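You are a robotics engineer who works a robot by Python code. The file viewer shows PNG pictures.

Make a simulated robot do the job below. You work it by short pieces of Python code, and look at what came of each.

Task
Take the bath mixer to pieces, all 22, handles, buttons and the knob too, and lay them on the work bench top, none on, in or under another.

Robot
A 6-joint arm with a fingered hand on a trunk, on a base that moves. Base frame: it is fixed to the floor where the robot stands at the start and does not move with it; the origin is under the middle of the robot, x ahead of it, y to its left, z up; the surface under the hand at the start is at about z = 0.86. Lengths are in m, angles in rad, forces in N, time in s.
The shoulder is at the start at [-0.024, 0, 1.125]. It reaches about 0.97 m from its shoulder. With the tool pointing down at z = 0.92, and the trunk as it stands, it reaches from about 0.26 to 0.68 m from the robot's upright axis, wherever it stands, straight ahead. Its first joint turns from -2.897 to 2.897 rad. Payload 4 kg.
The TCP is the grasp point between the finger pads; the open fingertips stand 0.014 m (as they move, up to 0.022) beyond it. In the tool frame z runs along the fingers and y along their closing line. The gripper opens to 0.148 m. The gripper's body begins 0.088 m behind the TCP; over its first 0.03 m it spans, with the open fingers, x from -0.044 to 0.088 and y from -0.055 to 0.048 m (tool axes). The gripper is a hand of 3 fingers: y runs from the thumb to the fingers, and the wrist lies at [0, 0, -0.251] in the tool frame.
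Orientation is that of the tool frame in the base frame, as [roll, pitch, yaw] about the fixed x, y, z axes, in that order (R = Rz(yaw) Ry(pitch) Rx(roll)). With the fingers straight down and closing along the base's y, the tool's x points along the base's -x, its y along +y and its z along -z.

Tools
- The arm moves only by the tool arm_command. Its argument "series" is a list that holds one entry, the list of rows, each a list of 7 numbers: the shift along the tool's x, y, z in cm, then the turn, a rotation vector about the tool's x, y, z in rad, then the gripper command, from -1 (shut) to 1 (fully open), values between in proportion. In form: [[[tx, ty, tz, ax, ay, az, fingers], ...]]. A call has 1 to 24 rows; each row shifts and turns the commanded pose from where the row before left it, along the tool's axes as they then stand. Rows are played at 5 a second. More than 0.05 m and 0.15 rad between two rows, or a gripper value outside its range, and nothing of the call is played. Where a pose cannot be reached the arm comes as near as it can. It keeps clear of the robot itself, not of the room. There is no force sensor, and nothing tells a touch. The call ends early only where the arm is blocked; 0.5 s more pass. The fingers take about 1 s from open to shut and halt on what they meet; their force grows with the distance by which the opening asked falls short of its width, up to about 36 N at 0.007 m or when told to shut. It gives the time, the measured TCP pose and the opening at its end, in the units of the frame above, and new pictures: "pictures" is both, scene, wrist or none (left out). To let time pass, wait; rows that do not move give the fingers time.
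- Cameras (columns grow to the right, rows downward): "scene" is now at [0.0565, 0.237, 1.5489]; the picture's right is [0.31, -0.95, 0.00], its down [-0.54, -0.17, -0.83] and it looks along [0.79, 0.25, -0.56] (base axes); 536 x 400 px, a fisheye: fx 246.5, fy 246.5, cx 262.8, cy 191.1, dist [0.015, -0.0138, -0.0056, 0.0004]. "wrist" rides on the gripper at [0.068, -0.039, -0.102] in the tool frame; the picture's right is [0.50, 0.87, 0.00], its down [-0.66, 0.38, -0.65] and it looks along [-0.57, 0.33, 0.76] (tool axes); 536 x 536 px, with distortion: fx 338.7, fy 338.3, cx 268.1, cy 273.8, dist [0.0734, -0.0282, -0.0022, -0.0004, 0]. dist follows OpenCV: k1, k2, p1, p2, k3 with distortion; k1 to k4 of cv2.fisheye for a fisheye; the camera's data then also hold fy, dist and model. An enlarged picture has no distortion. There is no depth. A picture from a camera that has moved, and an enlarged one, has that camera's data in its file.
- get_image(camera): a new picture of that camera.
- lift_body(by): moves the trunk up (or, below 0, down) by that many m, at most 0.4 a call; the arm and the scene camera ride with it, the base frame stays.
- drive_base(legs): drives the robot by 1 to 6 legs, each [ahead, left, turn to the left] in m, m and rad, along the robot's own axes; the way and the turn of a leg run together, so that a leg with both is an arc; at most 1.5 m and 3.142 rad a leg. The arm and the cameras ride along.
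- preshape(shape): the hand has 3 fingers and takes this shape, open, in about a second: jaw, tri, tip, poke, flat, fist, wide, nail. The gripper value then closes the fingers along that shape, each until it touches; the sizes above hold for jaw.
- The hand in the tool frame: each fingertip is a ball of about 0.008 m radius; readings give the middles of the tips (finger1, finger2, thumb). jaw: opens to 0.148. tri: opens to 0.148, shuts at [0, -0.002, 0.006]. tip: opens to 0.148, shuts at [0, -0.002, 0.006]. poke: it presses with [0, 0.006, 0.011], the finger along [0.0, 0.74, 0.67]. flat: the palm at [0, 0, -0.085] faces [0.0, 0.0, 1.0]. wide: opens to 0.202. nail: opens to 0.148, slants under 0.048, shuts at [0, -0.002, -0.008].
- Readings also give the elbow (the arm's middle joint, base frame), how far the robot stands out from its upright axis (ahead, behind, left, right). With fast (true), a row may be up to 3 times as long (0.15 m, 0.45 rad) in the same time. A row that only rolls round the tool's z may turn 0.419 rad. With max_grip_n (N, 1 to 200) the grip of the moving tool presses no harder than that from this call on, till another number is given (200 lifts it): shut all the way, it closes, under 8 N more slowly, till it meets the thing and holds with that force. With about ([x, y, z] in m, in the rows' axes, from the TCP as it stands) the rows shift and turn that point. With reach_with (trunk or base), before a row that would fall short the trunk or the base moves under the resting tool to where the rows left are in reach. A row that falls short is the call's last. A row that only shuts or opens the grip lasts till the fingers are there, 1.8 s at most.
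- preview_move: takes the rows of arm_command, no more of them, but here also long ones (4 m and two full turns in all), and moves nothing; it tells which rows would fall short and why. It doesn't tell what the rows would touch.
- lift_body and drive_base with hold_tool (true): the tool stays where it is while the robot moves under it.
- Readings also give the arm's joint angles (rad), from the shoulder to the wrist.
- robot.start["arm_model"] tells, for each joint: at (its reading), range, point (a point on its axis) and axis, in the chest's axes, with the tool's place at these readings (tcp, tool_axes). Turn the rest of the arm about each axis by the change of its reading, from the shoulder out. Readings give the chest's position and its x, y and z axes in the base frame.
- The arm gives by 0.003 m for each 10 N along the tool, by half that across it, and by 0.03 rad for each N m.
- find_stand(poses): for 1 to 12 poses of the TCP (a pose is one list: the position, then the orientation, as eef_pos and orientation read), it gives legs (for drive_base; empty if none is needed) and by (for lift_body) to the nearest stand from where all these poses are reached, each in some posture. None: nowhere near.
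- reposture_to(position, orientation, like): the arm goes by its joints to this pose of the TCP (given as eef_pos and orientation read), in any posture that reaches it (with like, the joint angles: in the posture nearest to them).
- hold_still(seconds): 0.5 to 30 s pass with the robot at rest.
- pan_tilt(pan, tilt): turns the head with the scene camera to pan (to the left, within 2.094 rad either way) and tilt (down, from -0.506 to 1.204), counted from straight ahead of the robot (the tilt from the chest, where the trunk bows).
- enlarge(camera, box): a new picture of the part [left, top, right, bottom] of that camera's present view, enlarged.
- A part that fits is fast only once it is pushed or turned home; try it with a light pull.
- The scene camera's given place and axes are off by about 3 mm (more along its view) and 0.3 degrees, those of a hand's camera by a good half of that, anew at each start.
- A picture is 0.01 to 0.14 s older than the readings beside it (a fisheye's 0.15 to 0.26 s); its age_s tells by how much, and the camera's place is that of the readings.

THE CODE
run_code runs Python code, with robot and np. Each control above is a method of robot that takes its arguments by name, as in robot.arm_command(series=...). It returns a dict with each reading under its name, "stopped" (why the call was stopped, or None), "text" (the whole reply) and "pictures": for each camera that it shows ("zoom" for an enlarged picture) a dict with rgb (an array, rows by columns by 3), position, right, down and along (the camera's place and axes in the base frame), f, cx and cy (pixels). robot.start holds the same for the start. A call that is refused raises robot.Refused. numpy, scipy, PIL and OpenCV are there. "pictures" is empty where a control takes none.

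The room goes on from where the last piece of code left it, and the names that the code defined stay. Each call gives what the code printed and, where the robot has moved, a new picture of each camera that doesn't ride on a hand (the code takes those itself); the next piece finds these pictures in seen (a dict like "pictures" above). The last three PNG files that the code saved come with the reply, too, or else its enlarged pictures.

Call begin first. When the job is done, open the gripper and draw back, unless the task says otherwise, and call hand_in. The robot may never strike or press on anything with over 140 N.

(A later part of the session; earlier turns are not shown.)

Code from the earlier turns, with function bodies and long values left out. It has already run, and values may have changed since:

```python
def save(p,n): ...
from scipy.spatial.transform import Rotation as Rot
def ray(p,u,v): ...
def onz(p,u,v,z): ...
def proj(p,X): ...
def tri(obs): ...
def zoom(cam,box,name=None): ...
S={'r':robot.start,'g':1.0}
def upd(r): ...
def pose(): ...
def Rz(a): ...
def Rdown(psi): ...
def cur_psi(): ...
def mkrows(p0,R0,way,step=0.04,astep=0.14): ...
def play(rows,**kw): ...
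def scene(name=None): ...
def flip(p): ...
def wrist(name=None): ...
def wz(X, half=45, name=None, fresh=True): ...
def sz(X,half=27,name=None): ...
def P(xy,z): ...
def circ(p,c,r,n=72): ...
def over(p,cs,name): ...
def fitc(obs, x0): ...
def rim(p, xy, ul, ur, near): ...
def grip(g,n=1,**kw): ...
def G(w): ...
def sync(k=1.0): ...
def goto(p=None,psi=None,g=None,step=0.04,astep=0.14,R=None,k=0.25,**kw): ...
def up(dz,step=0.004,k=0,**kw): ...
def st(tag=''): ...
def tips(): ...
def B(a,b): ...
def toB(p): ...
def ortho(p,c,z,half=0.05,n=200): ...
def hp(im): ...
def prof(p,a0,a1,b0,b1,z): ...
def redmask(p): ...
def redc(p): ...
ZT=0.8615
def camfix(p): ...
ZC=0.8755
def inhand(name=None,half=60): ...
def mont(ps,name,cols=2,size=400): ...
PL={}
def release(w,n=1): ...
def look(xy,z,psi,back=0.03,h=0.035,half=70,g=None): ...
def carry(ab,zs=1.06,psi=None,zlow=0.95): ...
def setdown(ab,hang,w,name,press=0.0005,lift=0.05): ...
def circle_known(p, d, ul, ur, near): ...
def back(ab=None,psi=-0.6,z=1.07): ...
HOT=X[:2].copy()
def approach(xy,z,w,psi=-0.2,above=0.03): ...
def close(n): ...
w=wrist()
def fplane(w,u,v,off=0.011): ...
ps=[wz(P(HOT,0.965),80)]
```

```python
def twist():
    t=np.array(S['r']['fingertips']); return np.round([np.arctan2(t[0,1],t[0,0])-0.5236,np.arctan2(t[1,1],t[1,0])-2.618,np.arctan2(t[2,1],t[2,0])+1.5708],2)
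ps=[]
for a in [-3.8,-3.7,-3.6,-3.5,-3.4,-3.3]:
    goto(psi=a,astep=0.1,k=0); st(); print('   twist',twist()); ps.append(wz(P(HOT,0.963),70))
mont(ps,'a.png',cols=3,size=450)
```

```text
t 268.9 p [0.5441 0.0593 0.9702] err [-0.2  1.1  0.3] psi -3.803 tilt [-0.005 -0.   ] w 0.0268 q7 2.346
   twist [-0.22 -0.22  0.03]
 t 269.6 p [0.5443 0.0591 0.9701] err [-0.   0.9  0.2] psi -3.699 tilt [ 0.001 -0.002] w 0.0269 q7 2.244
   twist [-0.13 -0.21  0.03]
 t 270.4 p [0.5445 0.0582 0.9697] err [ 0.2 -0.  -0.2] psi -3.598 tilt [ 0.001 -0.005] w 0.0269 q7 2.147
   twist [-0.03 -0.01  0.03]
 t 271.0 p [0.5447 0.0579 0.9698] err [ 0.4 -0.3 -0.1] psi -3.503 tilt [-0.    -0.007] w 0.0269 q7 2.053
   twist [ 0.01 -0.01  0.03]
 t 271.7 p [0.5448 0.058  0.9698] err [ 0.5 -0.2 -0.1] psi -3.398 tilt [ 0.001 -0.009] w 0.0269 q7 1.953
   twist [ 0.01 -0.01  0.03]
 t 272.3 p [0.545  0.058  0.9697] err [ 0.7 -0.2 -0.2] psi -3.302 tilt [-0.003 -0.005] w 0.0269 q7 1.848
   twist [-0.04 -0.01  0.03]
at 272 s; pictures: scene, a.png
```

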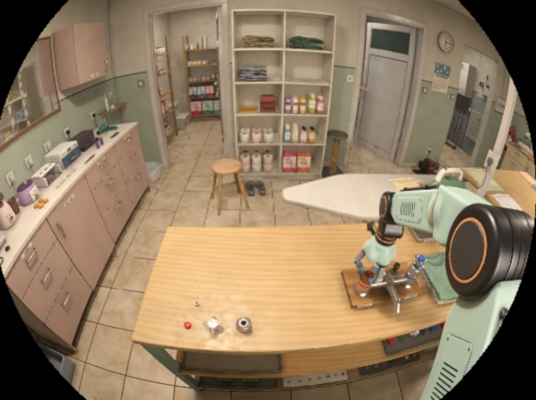

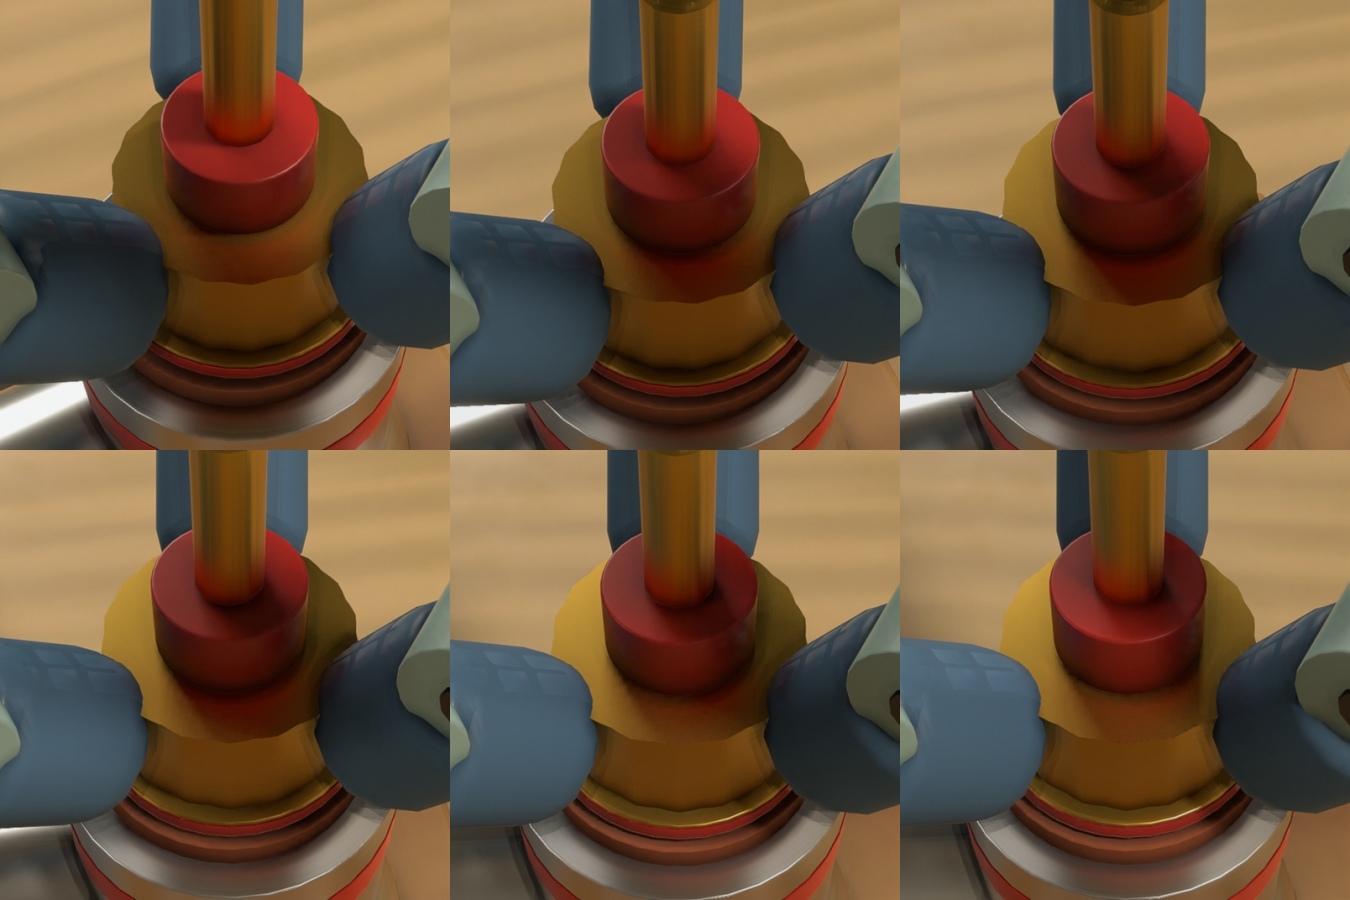

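```python
ps=[]
for a in [-2.5,-1.7,-0.9]:
    goto(P(HOT,S['goal'][2]+0.0004),psi=a,astep=0.14,k=0,max_grip_n=14); st(); print('   twist',twist()); tips(); ps.append(wz(P(HOT,0.963),70))
mont(ps,'a.png',cols=3,size=450)
```

```text
t 273.9 p [0.545  0.058  0.9702] err [ 0.5 -0.5 -0.1] psi -2.500 tilt [-0.002 -0.004] w 0.0274 q7 1.047
   twist [0.01 0.06 0.03]
tips [[0.0173, 0.0102, 0.0053], [-0.0186, 0.0093, 0.0054], [0.0005, -0.0192, 0.0052]]
 t 275.4 p [0.5447 0.0577 0.9706] err [ 0.2 -0.8 -0.1] psi -1.697 tilt [ 0.002 -0.007] w 0.0275 q7 0.246
   twist [ 0.03 -0.07  0.03]
tips [[0.0177, 0.0109, 0.0058], [-0.0171, 0.0115, 0.0059], [0.0005, -0.0192, 0.0052]]
 t 276.9 p [0.5452 0.0575 0.9711] err [ 0.7 -1.  -0. ] psi -0.895 tilt [ 0.004 -0.002] w 0.0276 q7 -0.557
   twist [ 0.03 -0.01  0.03]
tips [[0.0177, 0.0109, 0.0058], [-0.0164, 0.0097, 0.006], [0.0005, -0.0192, 0.0052]]
at 277 s; pictures: scene, a.png
```

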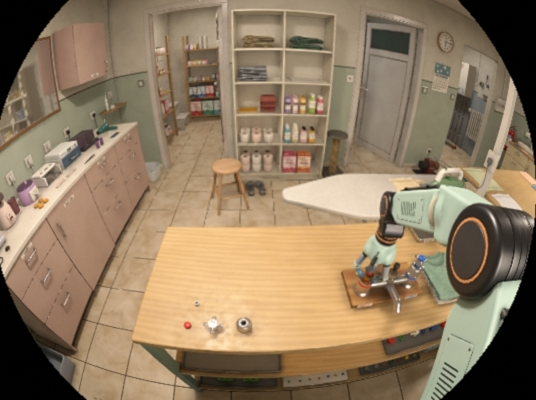

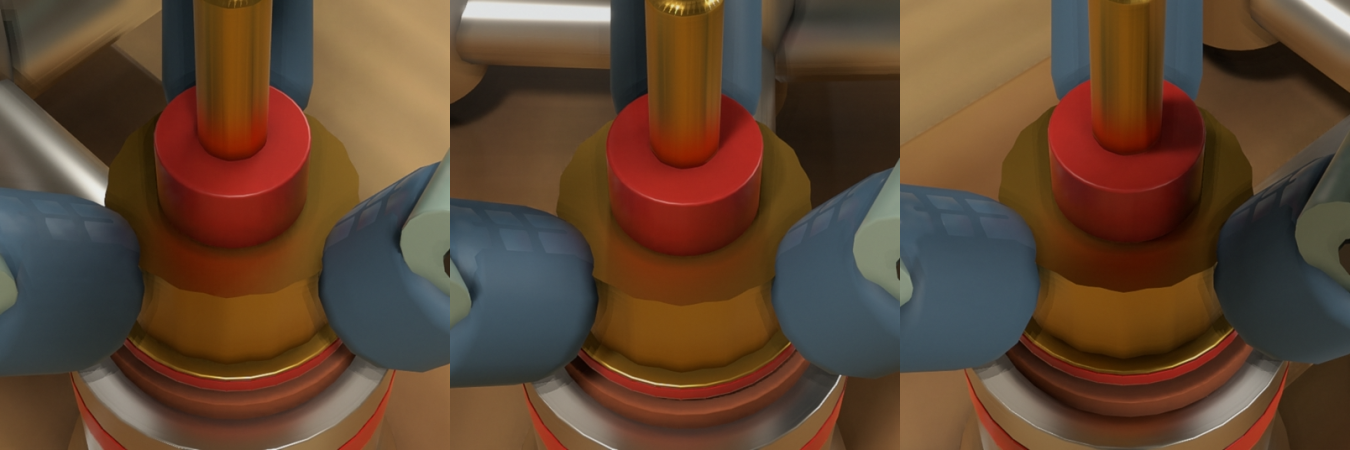

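```python
ps=[]
for a in [0.25,1.4]:
    goto(P(HOT,S['goal'][2]+0.0007),psi=a,astep=0.14,k=0); st(); print('   twist',twist()); ps.append(wz(P(HOT,0.963),70))
up(0.003,step=0.002); st(); ps.append(wz(P(HOT,0.963),70))
mont(ps,'a.png',cols=3,size=450)
```

```text
t 279.1 p [0.5446 0.0573 0.9717] err [ 0.1 -1.2 -0.1] psi 0.251 tilt [ 0.002 -0.   ] w 0.0276 q7 -1.709
   twist [ 0.03 -0.05  0.03]
 t 281.3 p [0.5445 0.0578 0.972 ] err [ 0.  -0.7 -0.5] psi 1.403 tilt [ 0.001 -0.004] w 0.0276 q7 -2.852
   twist [ 0.03 -0.03  0.03]
 t 281.9 p [0.5454 0.0578 0.9722] err [ 0.9 -0.7 -3.3] psi 1.399 tilt [-0.002 -0.004] w 0.0276 q7 -2.85
at 282 s; pictures: scene, a.png
```

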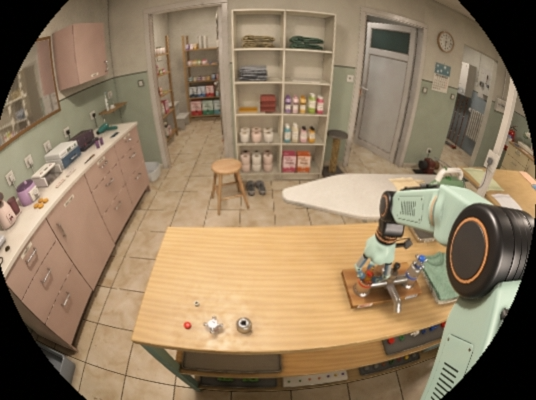

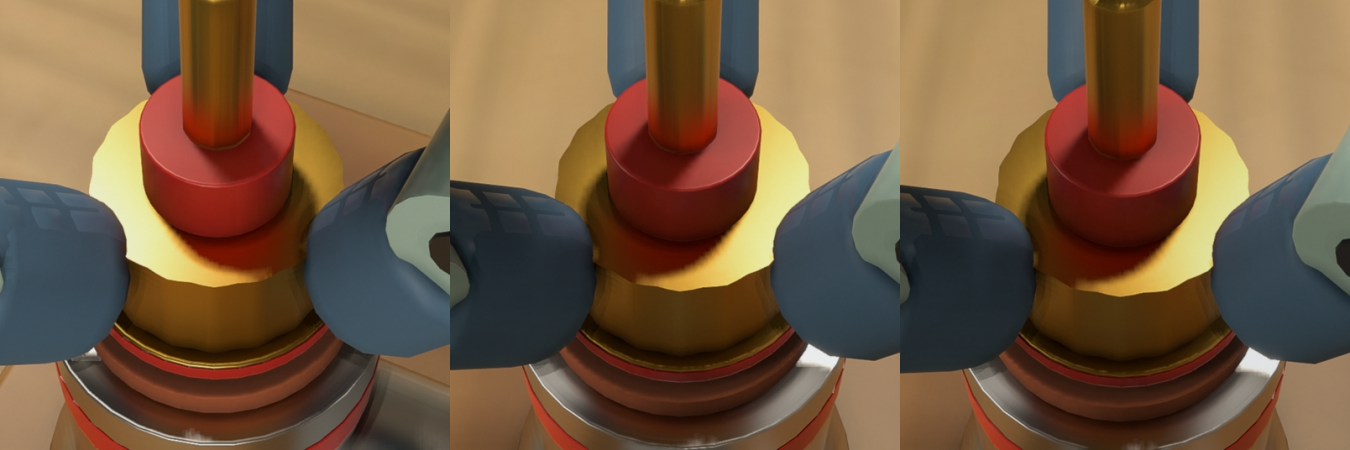

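```python
def roll(psi,dz=0.0,astep=0.4):
    # pure roll rows about the tool axis (optionally with rise -> small rows)
    if dz: return goto(S['goal']+[0,0,dz],psi=psi,astep=0.145,k=0)
    d=psi-S['psi']; n=int(np.ceil(abs(d)/astep))
    r=play([[0,0,0,0,0,float(-d/n),float(S['g'])]]*n)
    S['cR']=S['cR']@Rz(-d); S['psi']=psi
    if r.get('stopped'): sync(1); raise RuntimeError('stopped')
    return r
def stroke(xy,z,wopen,n,pitch=0.002,lo=-4.3,hi=1.4,test=0.003):
    release(wopen); roll(lo); goto(P(xy,z),psi=lo,step=0.003); grip(-1,1,max_grip_n=n); grip(-1,1)
    z0=pose()[0][2]
    roll(hi,dz=pitch*(hi-lo)/6.283); z1=pose()[0][2]; tw=twist(); st('turned'); a=wz(P(xy,z-0.007),70)
    up(test,step=0.002); z2=pose()[0][2]; st('test')
    print('rise in turn %.4f, in test %.4f'%(z1-z0,z2-z1),tw)
    return z2-z1,a
up(-0.003,step=0.003)
zz=0.9715; ps=[]
for i in range(2):
    d,a=stroke(HOT,zz,0.044,14); ps+=[a,wz(P(HOT,zz-0.007),70)]; zz+=0.0018
    if d>0.0016: break
    up(-0.003,step=0.003)
mont(ps,'a.png',cols=2,size=450)
```

```text
turned t 299.3 p [0.544  0.0579 0.9737] err [-0.5 -0.6  0.4] psi 1.402 tilt [ 0.002 -0.001] w 0.0265 q7 -2.855
test t 300.2 p [0.5451 0.0571 0.9736] err [ 0.6 -1.4 -2.7] psi 1.401 tilt [ 0.    -0.003] w 0.0267 q7 -2.852
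rise in turn 0.0018, in test -0.0001 [-0.06  0.05  0.01]
turned t 316.5 p [0.5458 0.0579 0.9739] err [ 1.3 -0.6 -1.2] psi 1.403 tilt [-0.002 -0.002] w 0.0265 q7 -2.857
test t 317.2 p [0.5457 0.0571 0.975 ] err [ 1.2 -1.4 -3.1] psi 1.403 tilt [-0.003 -0.003] w 0.0267 q7 -2.857
rise in turn 0.0015, in test 0.0011 [-0.01 -0.01 -0.01]
at 318 s; pictures: scene, a.png
```

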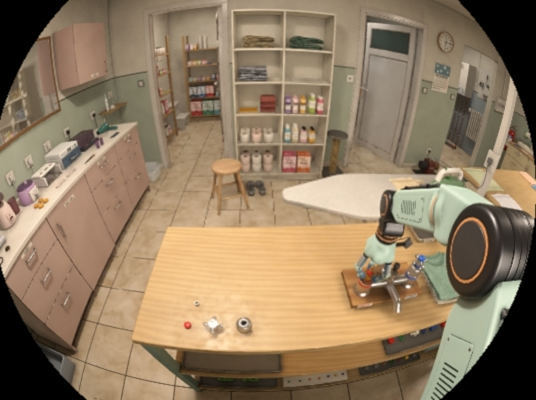

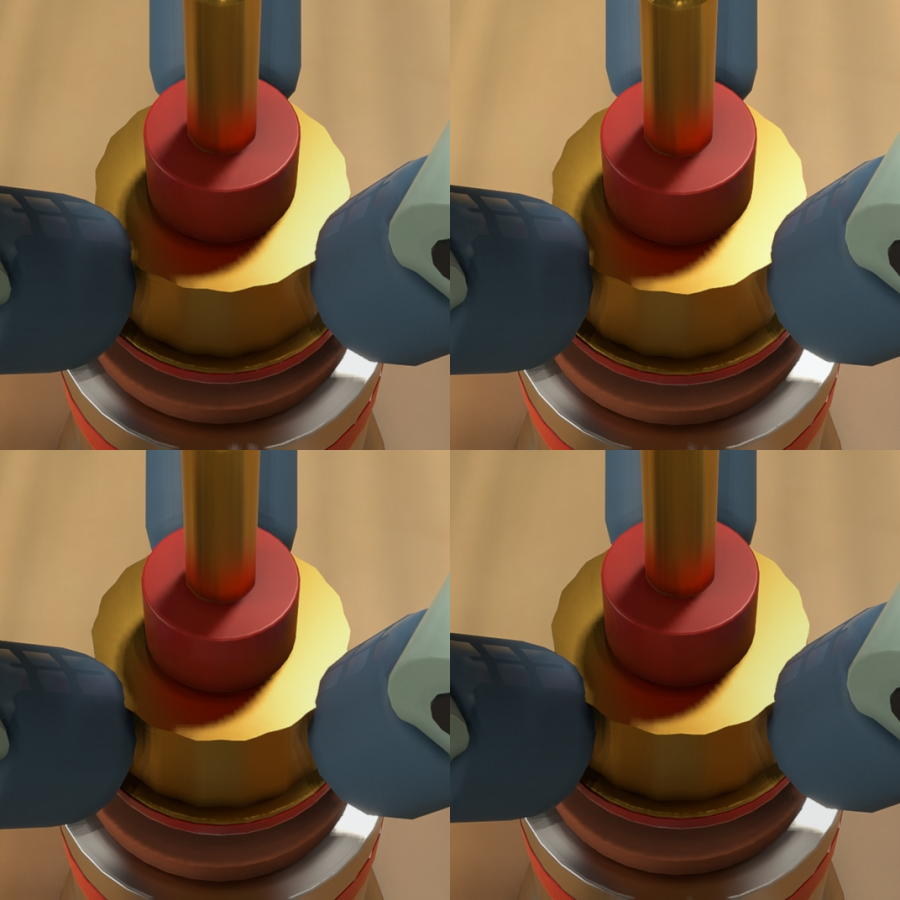

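```python
def unscrew(xy,zz,wopen,n,N,pitch=0.0015,**kw):
    ps=[]
    for i in range(N):
        d,a=stroke(xy,zz,wopen,n,pitch=pitch,**kw); ps+=[a]; zz+=pitch*0.9
        err=pose()[0][2]-S['cp'][2]
        if d>0.0016 and err>-0.0018: print('maybe free'); ps.append(wz(P(xy,zz-0.007),70)); return zz,ps,True
        up(-0.003,step=0.003)
    return zz,ps,False
zz,ps,free=unscrew(HOT,0.974,0.044,12,3)
mont(ps,'a.png',cols=2,size=450)
```

```text
turned t 333.7 p [0.5448 0.0583 0.9724] err [ 0.3 -0.2 -3. ] psi 1.405 tilt [-0.001 -0.005] w 0.0269 q7 -2.855
test t 334.7 p [0.5446 0.0574 0.9749] err [ 0.1 -1.1 -3.5] psi 1.403 tilt [-0.001 -0.005] w 0.0269 q7 -2.854
rise in turn 0.0016, in test 0.0025 [ 0.01 -0.03 -0.  ]
turned t 351.1 p [0.5447 0.0575 0.9747] err [ 0.2 -1.  -2. ] psi 1.408 tilt [-0.003 -0.001] w 0.026 q7 -2.862
test t 352.0 p [0.5434 0.0576 0.9787] err [-1.1 -0.9 -1. ] psi 1.404 tilt [-0.002 -0.003] w 0.026 q7 -2.859
rise in turn 0.0031, in test 0.0040 [ 0.06 -0.01  0.01]
maybe free
at 352 s; pictures: scene, a.png
```

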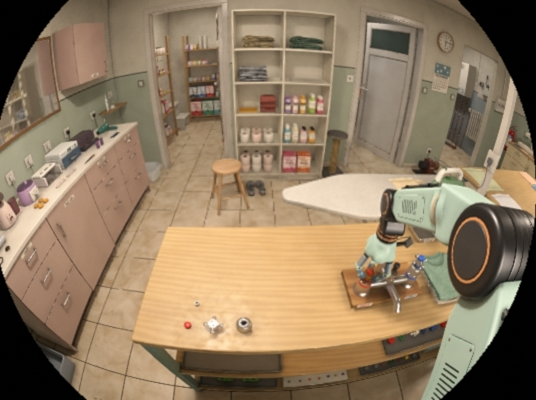

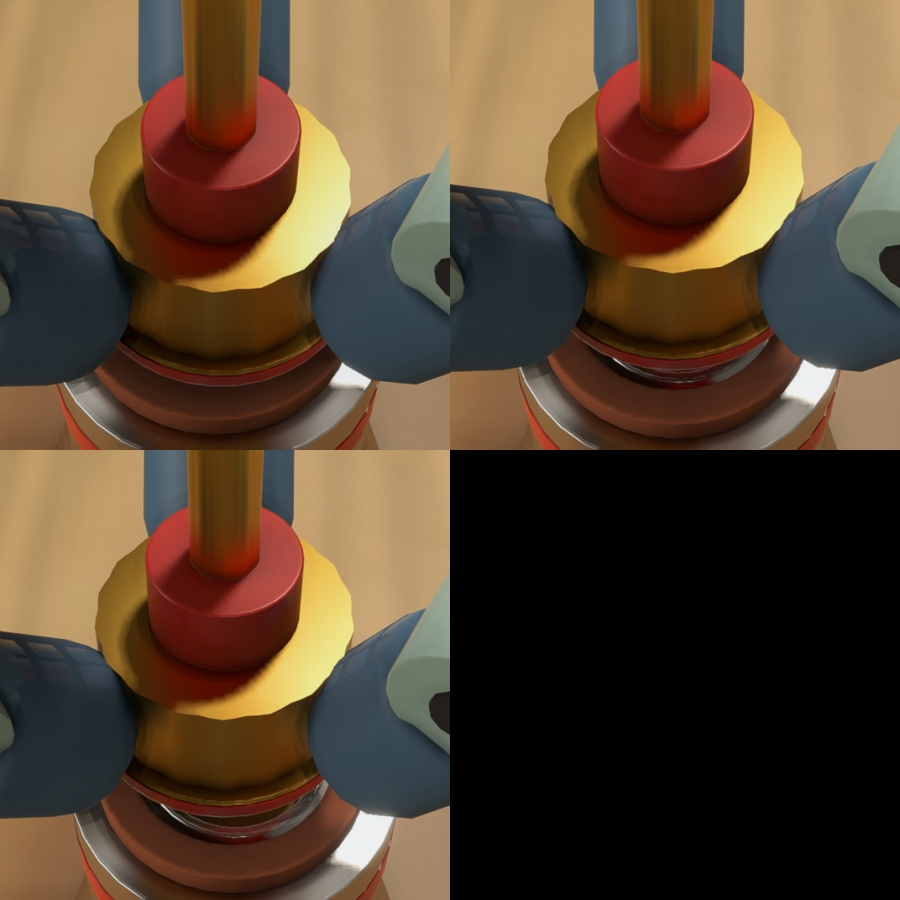

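```python
up(0.008,step=0.003); st(); ps=[wz(P(HOT,0.968),90)]
up(0.012,step=0.004); st(); ps+=[wz(P(HOT,0.968),90)]
up(0.02,step=0.005); st(); ps+=[wz(P(HOT,0.975),100),sz(P(HOT,0.99),27)]
mont(ps,'a.png',cols=2,size=500)
```

```text
t 353.0 p [0.5439 0.0579 0.9877] err [-0.6 -0.6 -0. ] psi 1.404 tilt [-0.002 -0.003] w 0.0256 q7 -2.859
 t 354.3 p [0.5443 0.0569 0.9998] err [-0.2 -1.6  0.1] psi 1.404 tilt [-0.002 -0.003] w 0.0259 q7 -2.859
 t 355.6 p [0.5448 0.0589 1.0189] err [ 0.3  0.4 -0.8] psi 1.404 tilt [-0.002 -0.003] w 0.0258 q7 -2.861
at 356 s; pictures: scene, a.png
```

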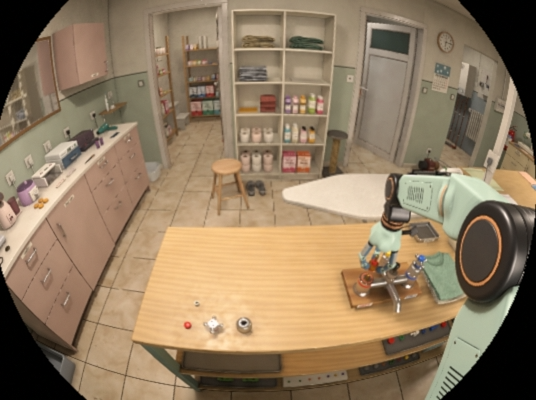

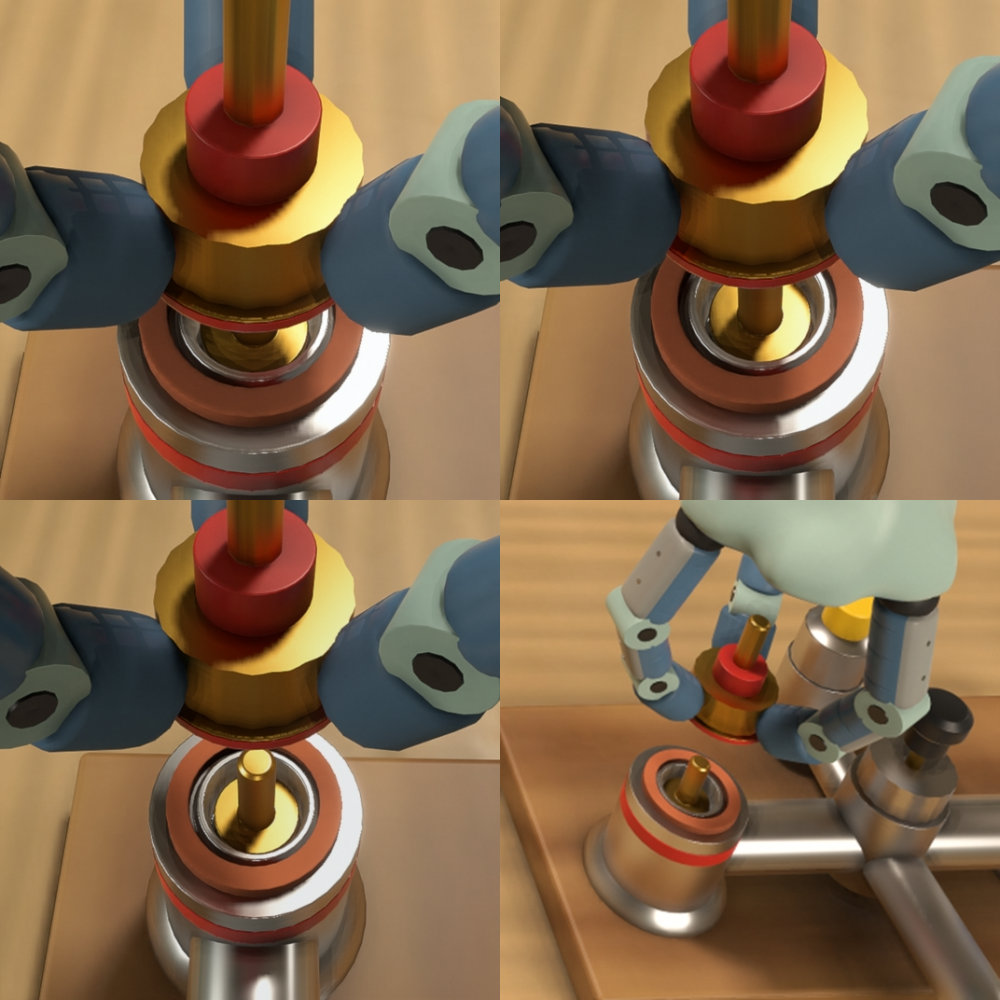

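```python
up(0.04,step=0.02); goto(P(B(0.52,0.03),1.12),psi=0.85)
def show(tilt=0.5,z=1.2):
    psi=S['psi']; p0=S['goal'].copy()
    xy=B(0.50,0.10); d=np.array([0.0565,0.237])-xy; d/=np.linalg.norm(d)
    ax=np.array([d[1],-d[0],0])  # tips the tool's z toward the head
    Rt=Rot.from_rotvec(ax*tilt).as_matrix()@Rdown(psi)
    goto(P(xy,z),R=Rt,astep=0.1); st(); print(Rt[:,2])
    q=sz(S['cp']+Rt@[0,0,0.01],27)
    goto(P(xy,1.08),psi=psi,astep=0.1)
    return q
q=show(); save(q,'a.png')
```

```text
large error [ 0.0009 -0.0054 -0.0088]
 t 360.1 p [0.4427 0.2492 1.1912] err [ 0.9 -5.4 -8.8] psi 0.859 tilt [-0.437 -0.022] w 0.0259 q7 -1.944
[-0.4789 -0.0219 -0.8776]
large error [ 0.0085 -0.0037 -0.0072]
at 362 s; pictures: scene, a.png
```

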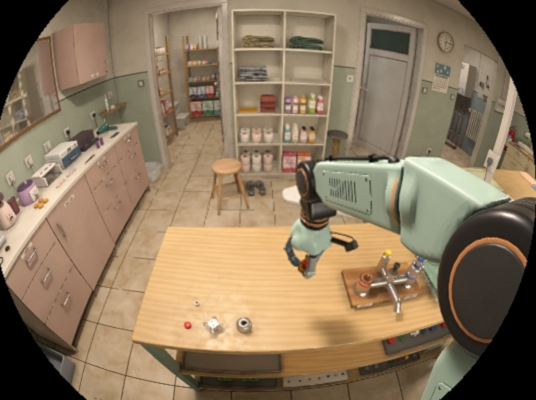

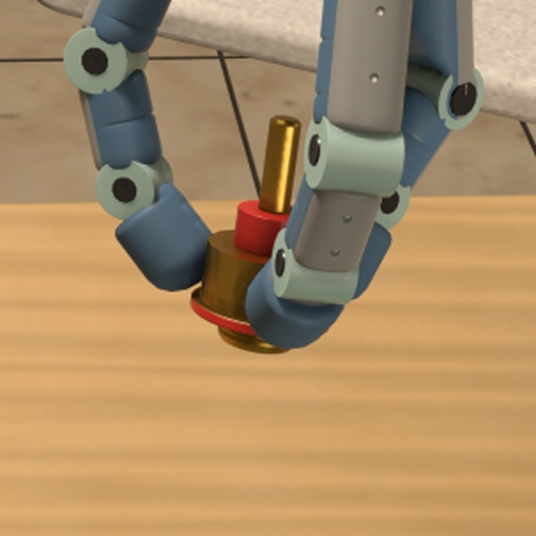

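```python
sync(1); goto(P(B(0.52,0.10),1.06),psi=0.4); st()
goto(P(B(0.525,0.315),0.95)); st(); goto(P(B(0.525,0.315),0.91),step=0.02); st()
def probe(ab,h0,h1,dz=0.0015,thr=0.0022):
    goto(P(B(*ab),ZT+h0),step=0.008); z=ZT+h0
    while z>ZT+h1 and z>ZC-0.0005:
        z-=dz; goto(P(B(*ab),z),step=0.002,k=0); e=pose()[0][2]-z
        print('  hang %.4f err %.4f'%(z-ZT,e))
        if e>thr: break
probe((0.525,0.315),0.030,0.016)
inhand('a.png',110)
```

```text
t 362.9 p [0.4598 0.2595 1.0565] err [-0.7 -1.1 -2.6] psi 0.399 tilt [-0.003 -0.002] w 0.0261 q7 -1.424
 t 364.8 p [0.395  0.4661 0.9481] err [-1.3 -0.2 -1.4] psi 0.401 tilt [-0.002 -0.006] w 0.0259 q7 -1.063
 t 365.8 p [0.3955 0.4648 0.9087] err [-0.9 -1.1 -1. ] psi 0.402 tilt [-0.002 -0.   ] w 0.0258 q7 -1.063
  hang 0.0285 err -0.0005
  hang 0.0270 err -0.0009
  hang 0.0255 err 0.0007
  hang 0.0240 err 0.0008
  hang 0.0225 err 0.0017
  hang 0.0210 err 0.0029
at 371 s; pictures: scene, a.png
```

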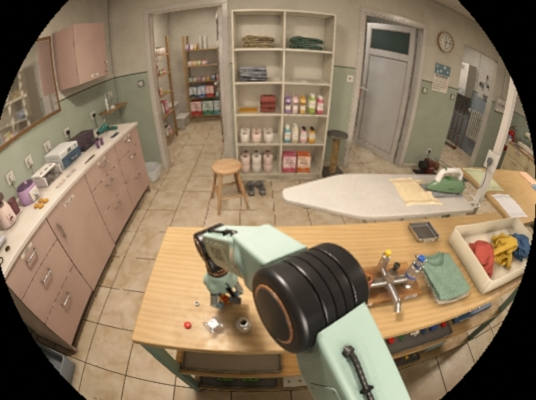

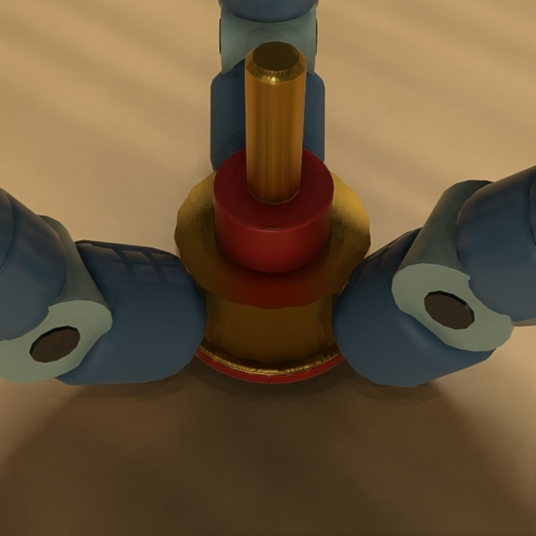

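```python
up(0.002,step=0.002); release(0.05); ps=[inhand(half=110)]; up(0.075,step=0.012); ps.append(wz(P(B(0.525,0.315),0.89),110)); PL['hot headgear']=(0.525,0.315)
back()
a1=look(HOT,0.955,-0.2,back=0.04,h=0.04,half=65,g=G(0.09))
a2=look(HOT,0.955,-1.77,back=0.04,h=0.04,half=65)
mont(ps,'a.png',size=300); mont([a1,a2],'b.png',size=536)
```

```text
at 382 s; pictures: scene, a.png, b.png
```

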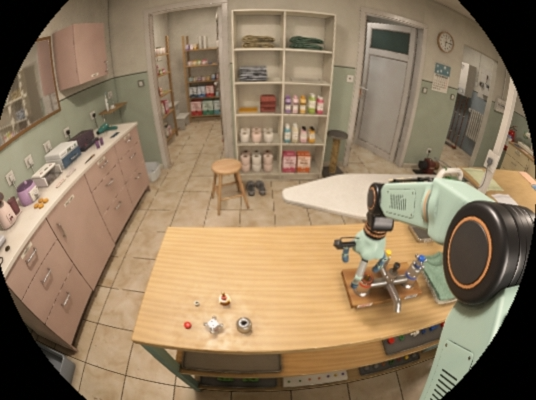

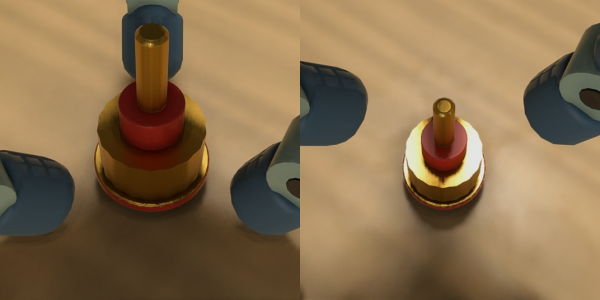

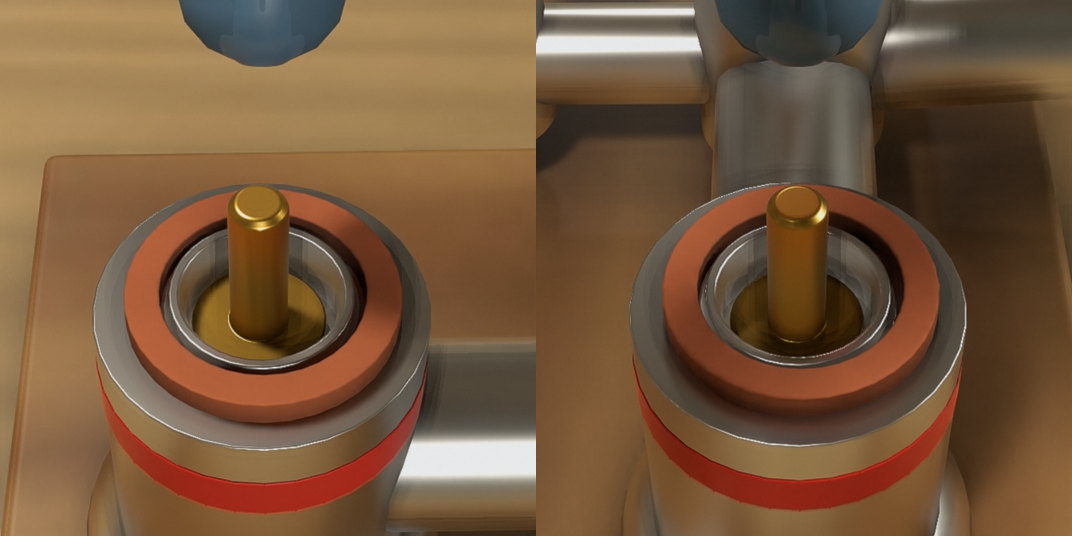

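```python
def meas(xy,L):
    for n,A,Bq in L:
        r1,r2=rim(a1,xy,*A),rim(a2,xy,*Bq); print(n,[float(r1[k]) for k in r1],[float(r2[k]) for k in r2])
X,e=tri([(a1,259,203),(a2,261,203)]); print('stem top',X,e); JP=X[:2].copy()
X2,e=tri([(a1,263,296),(a2,265,293)]); print('washer',X2,e)
X3,e=tri([(a1,262,316),(a2,262,314)]); print('body',X3,e); HOT=X3[:2].copy()
meas(JP,[('stem',[(227,210),(290,210),(258,232)],[(230,210),(293,210),(261,232)]),('stem base',[(230,318),(288,318),(259,343)],[(233,318),(290,318),(261,343)])])
meas(X2[:2],[('washer top',[(124,296),(403,296),(263,405)],[(127,293),(403,293),(265,399)]),('washer in',[(159,296),(367,296),(263,374)],[(162,293),(369,293),(265,368)])])
meas(HOT,[('body',[(93,316),(431,316),(262,450)],[(94,314),(430,314),(262,446)]),('rim',[(169,296),(355,296),(262,362)],[(171,293),(355,293),(262,360)])])
```

```text
stem top [0.5449 0.0594 0.9679] [0.0007, 0.0007]
washer [0.5445 0.0589 0.9497] [0.0006, 0.0006]
body [0.5448 0.059  0.945 ] [0.0007, 0.0007]
stem [0.008, 0.966, -0.0005] [0.0079, 0.9678, -0.0004]
stem base [0.0081, 0.943, -0.0005] [0.0079, 0.9448, -0.0003]
washer top [0.0374, 0.9503, -0.0003] [0.0369, 0.952, -0.0004]
washer in [0.028, 0.9504, -0.0003] [0.0279, 0.9523, -0.0003]
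body [0.0459, 0.946, -0.0004] [0.0455, 0.9479, -0.0004]
rim [0.0252, 0.9506, -0.0004] [0.0248, 0.952, -0.0003]
at 382 s; pictures: none, as the robot has not moved
```

```python
HOT=np.array([0.5447,0.0589])
approach(HOT,0.9675,0.028); ps=[wz(P(HOT,0.955),80)]
close(6); ps.append(wz(P(HOT,0.955),80))
up(0.005,step=0.002); st(); ps.append(wz(P(HOT,0.955),80))
mont(ps,'a.png',cols=3)
```

```text
at t 386.8 p [0.5439 0.0597 0.9681] err [-0.6  0.6  0.4] psi -0.197 tilt [-0.005 -0.003] w 0.0271 q7 -1.257
closed t 388.4 p [0.544  0.0597 0.9683] err [-0.5  0.6  0.7] psi -0.197 tilt [-0.003 -0.003] w 0.0028 q7 -1.257
tips [[0.0079, 0.0055, 0.0063], [-0.009, 0.0049, 0.0062], [-0.0007, -0.0104, 0.0066]]
 t 389.2 p [0.5453 0.0574 0.9717] err [ 0.6 -1.5 -0.8] psi -0.197 tilt [-0.003 -0.003] w 0.0028 q7 -1.258
at 389 s; pictures: scene, a.png
```

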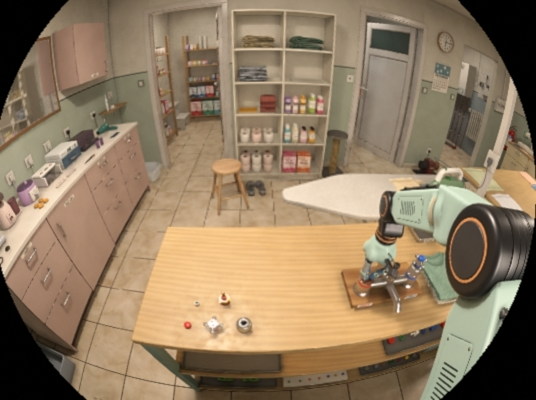

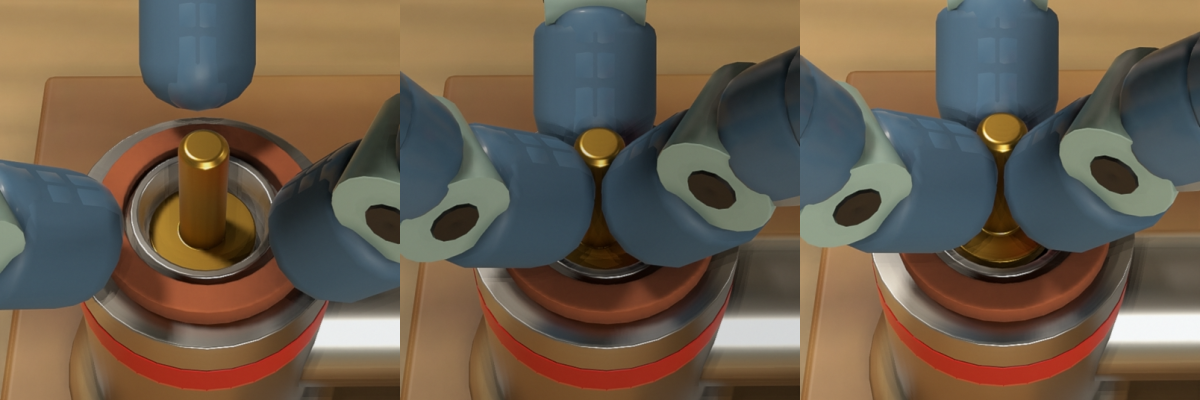

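```python
up(0.010,step=0.003); st(); ps=[wz(P(HOT,0.955),80)]
up(0.012,step=0.004); st(); ps+=[wz(P(HOT,0.958),80)]
up(0.02,step=0.006); st(); ps+=[wz(P(HOT,0.965),90),sz(P(HOT,0.98),22)]
mont(ps,'a.png',cols=2,size=500)
```

```text
t 390.5 p [0.5448 0.0596 0.9831] err [0.1 0.7 0.6] psi -0.197 tilt [-0.003 -0.003] w 0.003 q7 -1.257
 t 391.7 p [0.5439 0.0585 0.9946] err [-0.8 -0.4  0.1] psi -0.197 tilt [-0.003 -0.003] w 0.003 q7 -1.258
 t 392.8 p [0.545  0.0585 1.0144] err [ 0.3 -0.4 -0.1] psi -0.197 tilt [-0.003 -0.003] w 0.0029 q7 -1.257
at 393 s; pictures: scene, a.png
```

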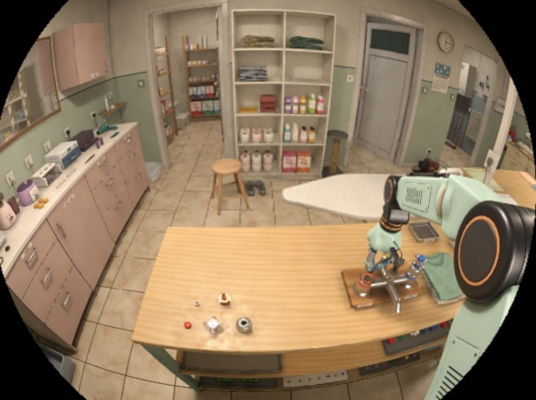

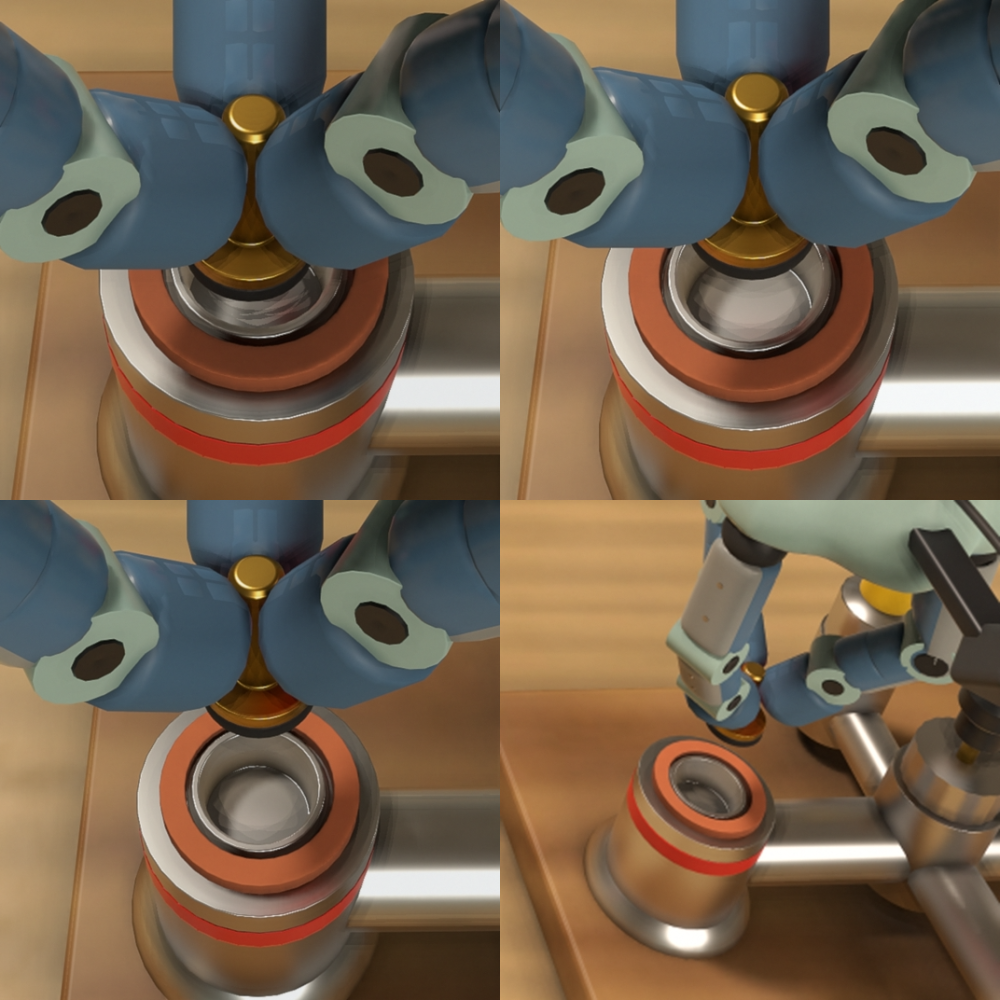

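```python
ab=(0.525,0.235)
carry(ab,zlow=0.92); q=inhand(half=80)
probe(ab,0.037,0.022,thr=0.0018); ps=[q,inhand(half=80)]
mont(ps,'a.png')
```

```text
hang 0.0355 err 0.0009
  hang 0.0340 err -0.0005
  hang 0.0325 err 0.0009
  hang 0.0310 err 0.0003
  hang 0.0295 err 0.0008
  hang 0.0280 err 0.0020
at 401 s; pictures: scene, a.png
```

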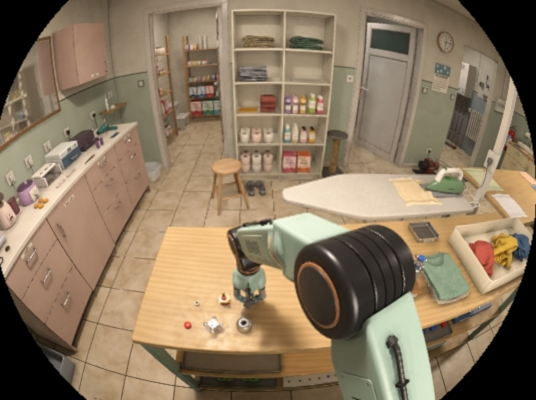

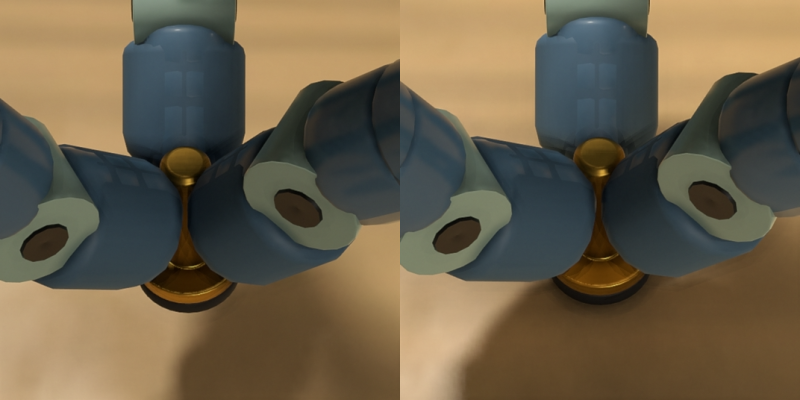

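```python
up(0.001,step=0.002); release(0.03); up(0.05,step=0.012); ps=[wz(P(B(*ab),0.875),80)]; PL['hot jumper']=ab
goto(P(B(0.52,0.12),1.0)); goto(P(B(0.50,0.08),1.12),psi=0.85,g=1)
upd(robot.preshape(shape='nail')); S['g']=1
grip(G(0.047),2); st(); tips()
ps+= [inhand(half=130), sz(S['cp']+[0,0,0.02],27)]
grip(G(0.037),2); st(); tips(); ps.append(inhand(half=130))
mont(ps,'a.png',size=536)
```

```text
t 411.4 p [0.4514 0.2355 1.1203] err [ 2.5 -0.1  0.1] psi 0.850 tilt [-0.001  0.006] w 0.0475 q7 -1.915
tips [[0.0274, 0.0162, -0.0088], [-0.0271, 0.0147, -0.008], [0.0001, -0.0316, -0.0068]]
 t 412.3 p [0.4514 0.2355 1.1203] err [ 2.5 -0.1  0.1] psi 0.850 tilt [-0.001  0.006] w 0.0376 q7 -1.915
tips [[0.0227, 0.0126, -0.0079], [-0.0226, 0.014, -0.0072], [0.0, -0.0256, -0.0074]]
at 412 s; pictures: scene, a.png
```

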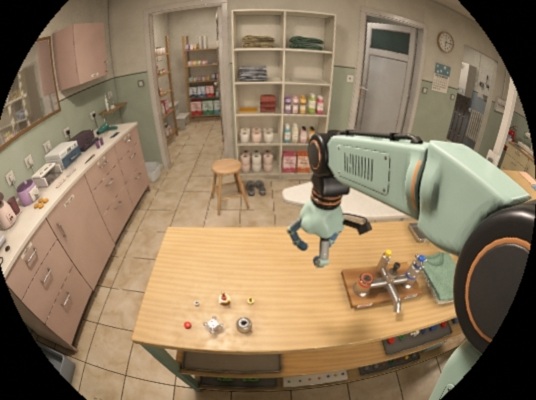

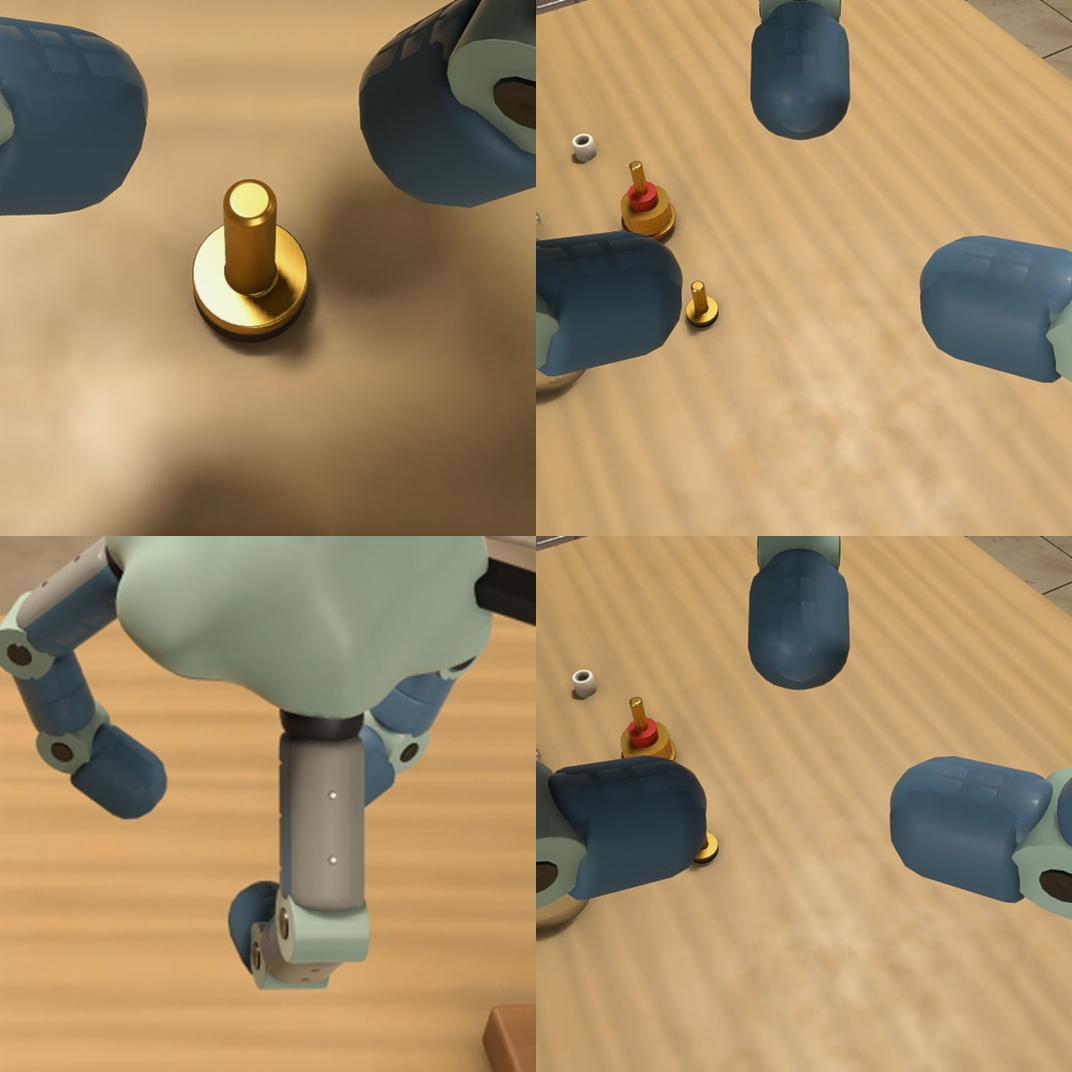

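```python
ab=(0.525,0.16)
goto(P(B(*ab),0.95),psi=-0.2,g=G(0.04)); goto(P(B(*ab),0.88),step=0.02); goto(P(B(*ab),0.872),step=0.004)
for z in np.arange(0.870,0.8585,-0.0015):
    goto(P(B(*ab),z),step=0.002,k=0); e=pose()[0][2]-z; print('%.4f meas %.4f'%(z,pose()[0][2]),[t[2] for t in S['r']['fingertips']],S['r']['gripper_width'])
    if e>0.003: break
inhand('a.png',110)
up(0.03,step=0.01)
```

```text
0.8700 meas 0.8695 [-0.0076, -0.0075, -0.0081] 0.0388
0.8685 meas 0.8696 [-0.0076, -0.0075, -0.0081] 0.0388
0.8670 meas 0.8665 [-0.0076, -0.0075, -0.0081] 0.0388
0.8655 meas 0.8653 [-0.0076, -0.0075, -0.0081] 0.0388
0.8640 meas 0.8643 [-0.0076, -0.0075, -0.0081] 0.0388
0.8625 meas 0.8629 [-0.0076, -0.0075, -0.0081] 0.0388
0.8610 meas 0.8617 [-0.0076, -0.0075, -0.0081] 0.0388
0.8595 meas 0.8601 [-0.0076, -0.0075, -0.0081] 0.0389
at 422 s; pictures: scene, a.png
```

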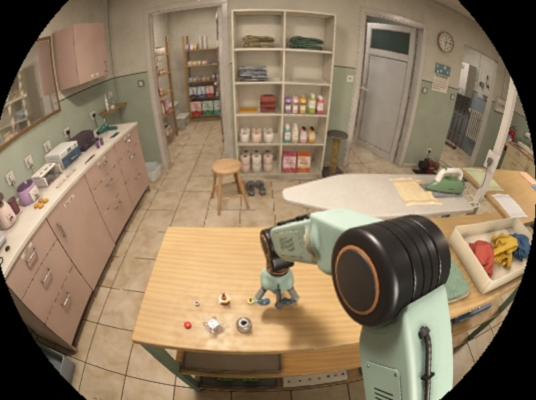

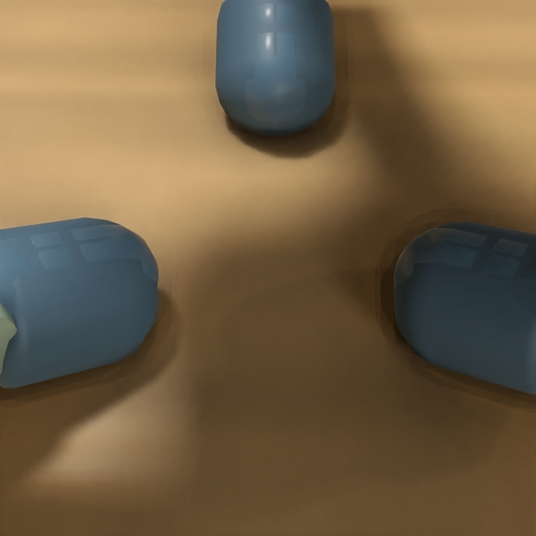

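```python
ab=(0.525,0.14)
goto(P(B(*ab),0.875),step=0.02); goto(P(B(*ab),0.865),step=0.004)
for z in np.arange(0.861,0.853,-0.001):
    goto(P(B(*ab),z),step=0.002,k=0); e=pose()[0][2]-z; print('%.4f meas %.4f'%(z,pose()[0][2]),[t[2] for t in S['r']['fingertips']],S['r']['gripper_width'])
    if e>0.003: break
inhand('a.png',110)
up(0.03,step=0.01)
```

```text
0.8610 meas 0.8602 [-0.0083, -0.0075, -0.0081] 0.0398
0.8600 meas 0.8605 [-0.0083, -0.0075, -0.0081] 0.0399
0.8590 meas 0.8603 [-0.0083, -0.0075, -0.0081] 0.0396
0.8580 meas 0.8602 [-0.0081, -0.0075, -0.0077] 0.0401
0.8570 meas 0.8600 [-0.0081, -0.0075, -0.008] 0.0404
at 428 s; pictures: scene, a.png
```

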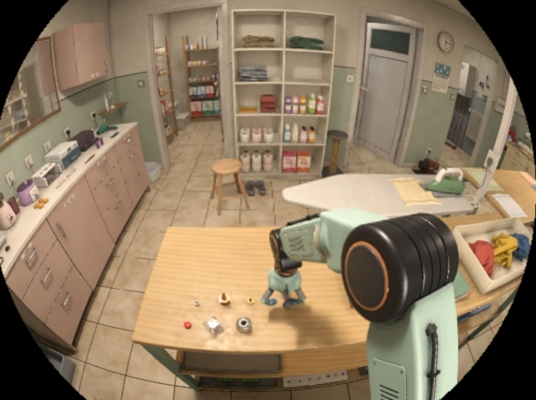

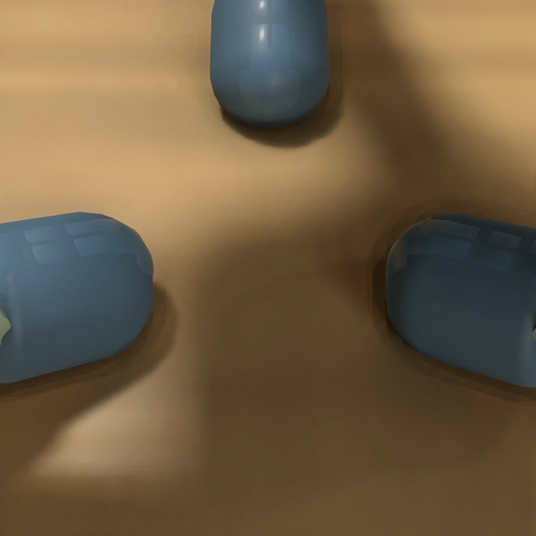

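```python
ZN=0.8603
goto(P(B(0.525,0.10),1.0)); goto(P(HOT,1.0),psi=-0.2,g=G(0.047)); grip(G(0.047)); goto(P(HOT,0.965),step=0.015); goto(P(HOT,0.952),step=0.005); goto(P(HOT,0.9465),step=0.002); st(); tips()
ps=[wz(P(HOT,0.95),100)]
close(5); ps.append(wz(P(HOT,0.95),100))
up(0.007,step=0.004); st(); tips(); ps.append(wz(P(HOT,0.95),100))
mont(ps,'a.png',cols=3,size=500)
```

```text
t 433.6 p [0.5456 0.0584 0.9461] err [ 0.7 -0.4 -0.3] psi -0.200 tilt [ 0.001 -0.003] w 0.0481 q7 -1.251
tips [[0.0265, 0.0158, -0.0073], [-0.0267, 0.0157, -0.0084], [-0.0004, -0.0311, -0.0077]]
closed t 435.3 p [0.5455 0.0585 0.9466] err [ 0.6 -0.3  0.2] psi -0.200 tilt [ 0.002 -0.001] w 0.0321 q7 -1.253
tips [[0.0204, 0.0109, -0.0087], [-0.0196, 0.0112, -0.0085], [-0.0003, -0.0259, -0.008]]
 t 436.2 p [0.5444 0.0593 0.9526] err [-0.3  0.4 -0.9] psi -0.200 tilt [ 0.001 -0.003] w 0.0321 q7 -1.253
tips [[0.0204, 0.0109, -0.0087], [-0.0196, 0.0112, -0.0085], [-0.0003, -0.0259, -0.008]]
at 436 s; pictures: scene, a.png
```

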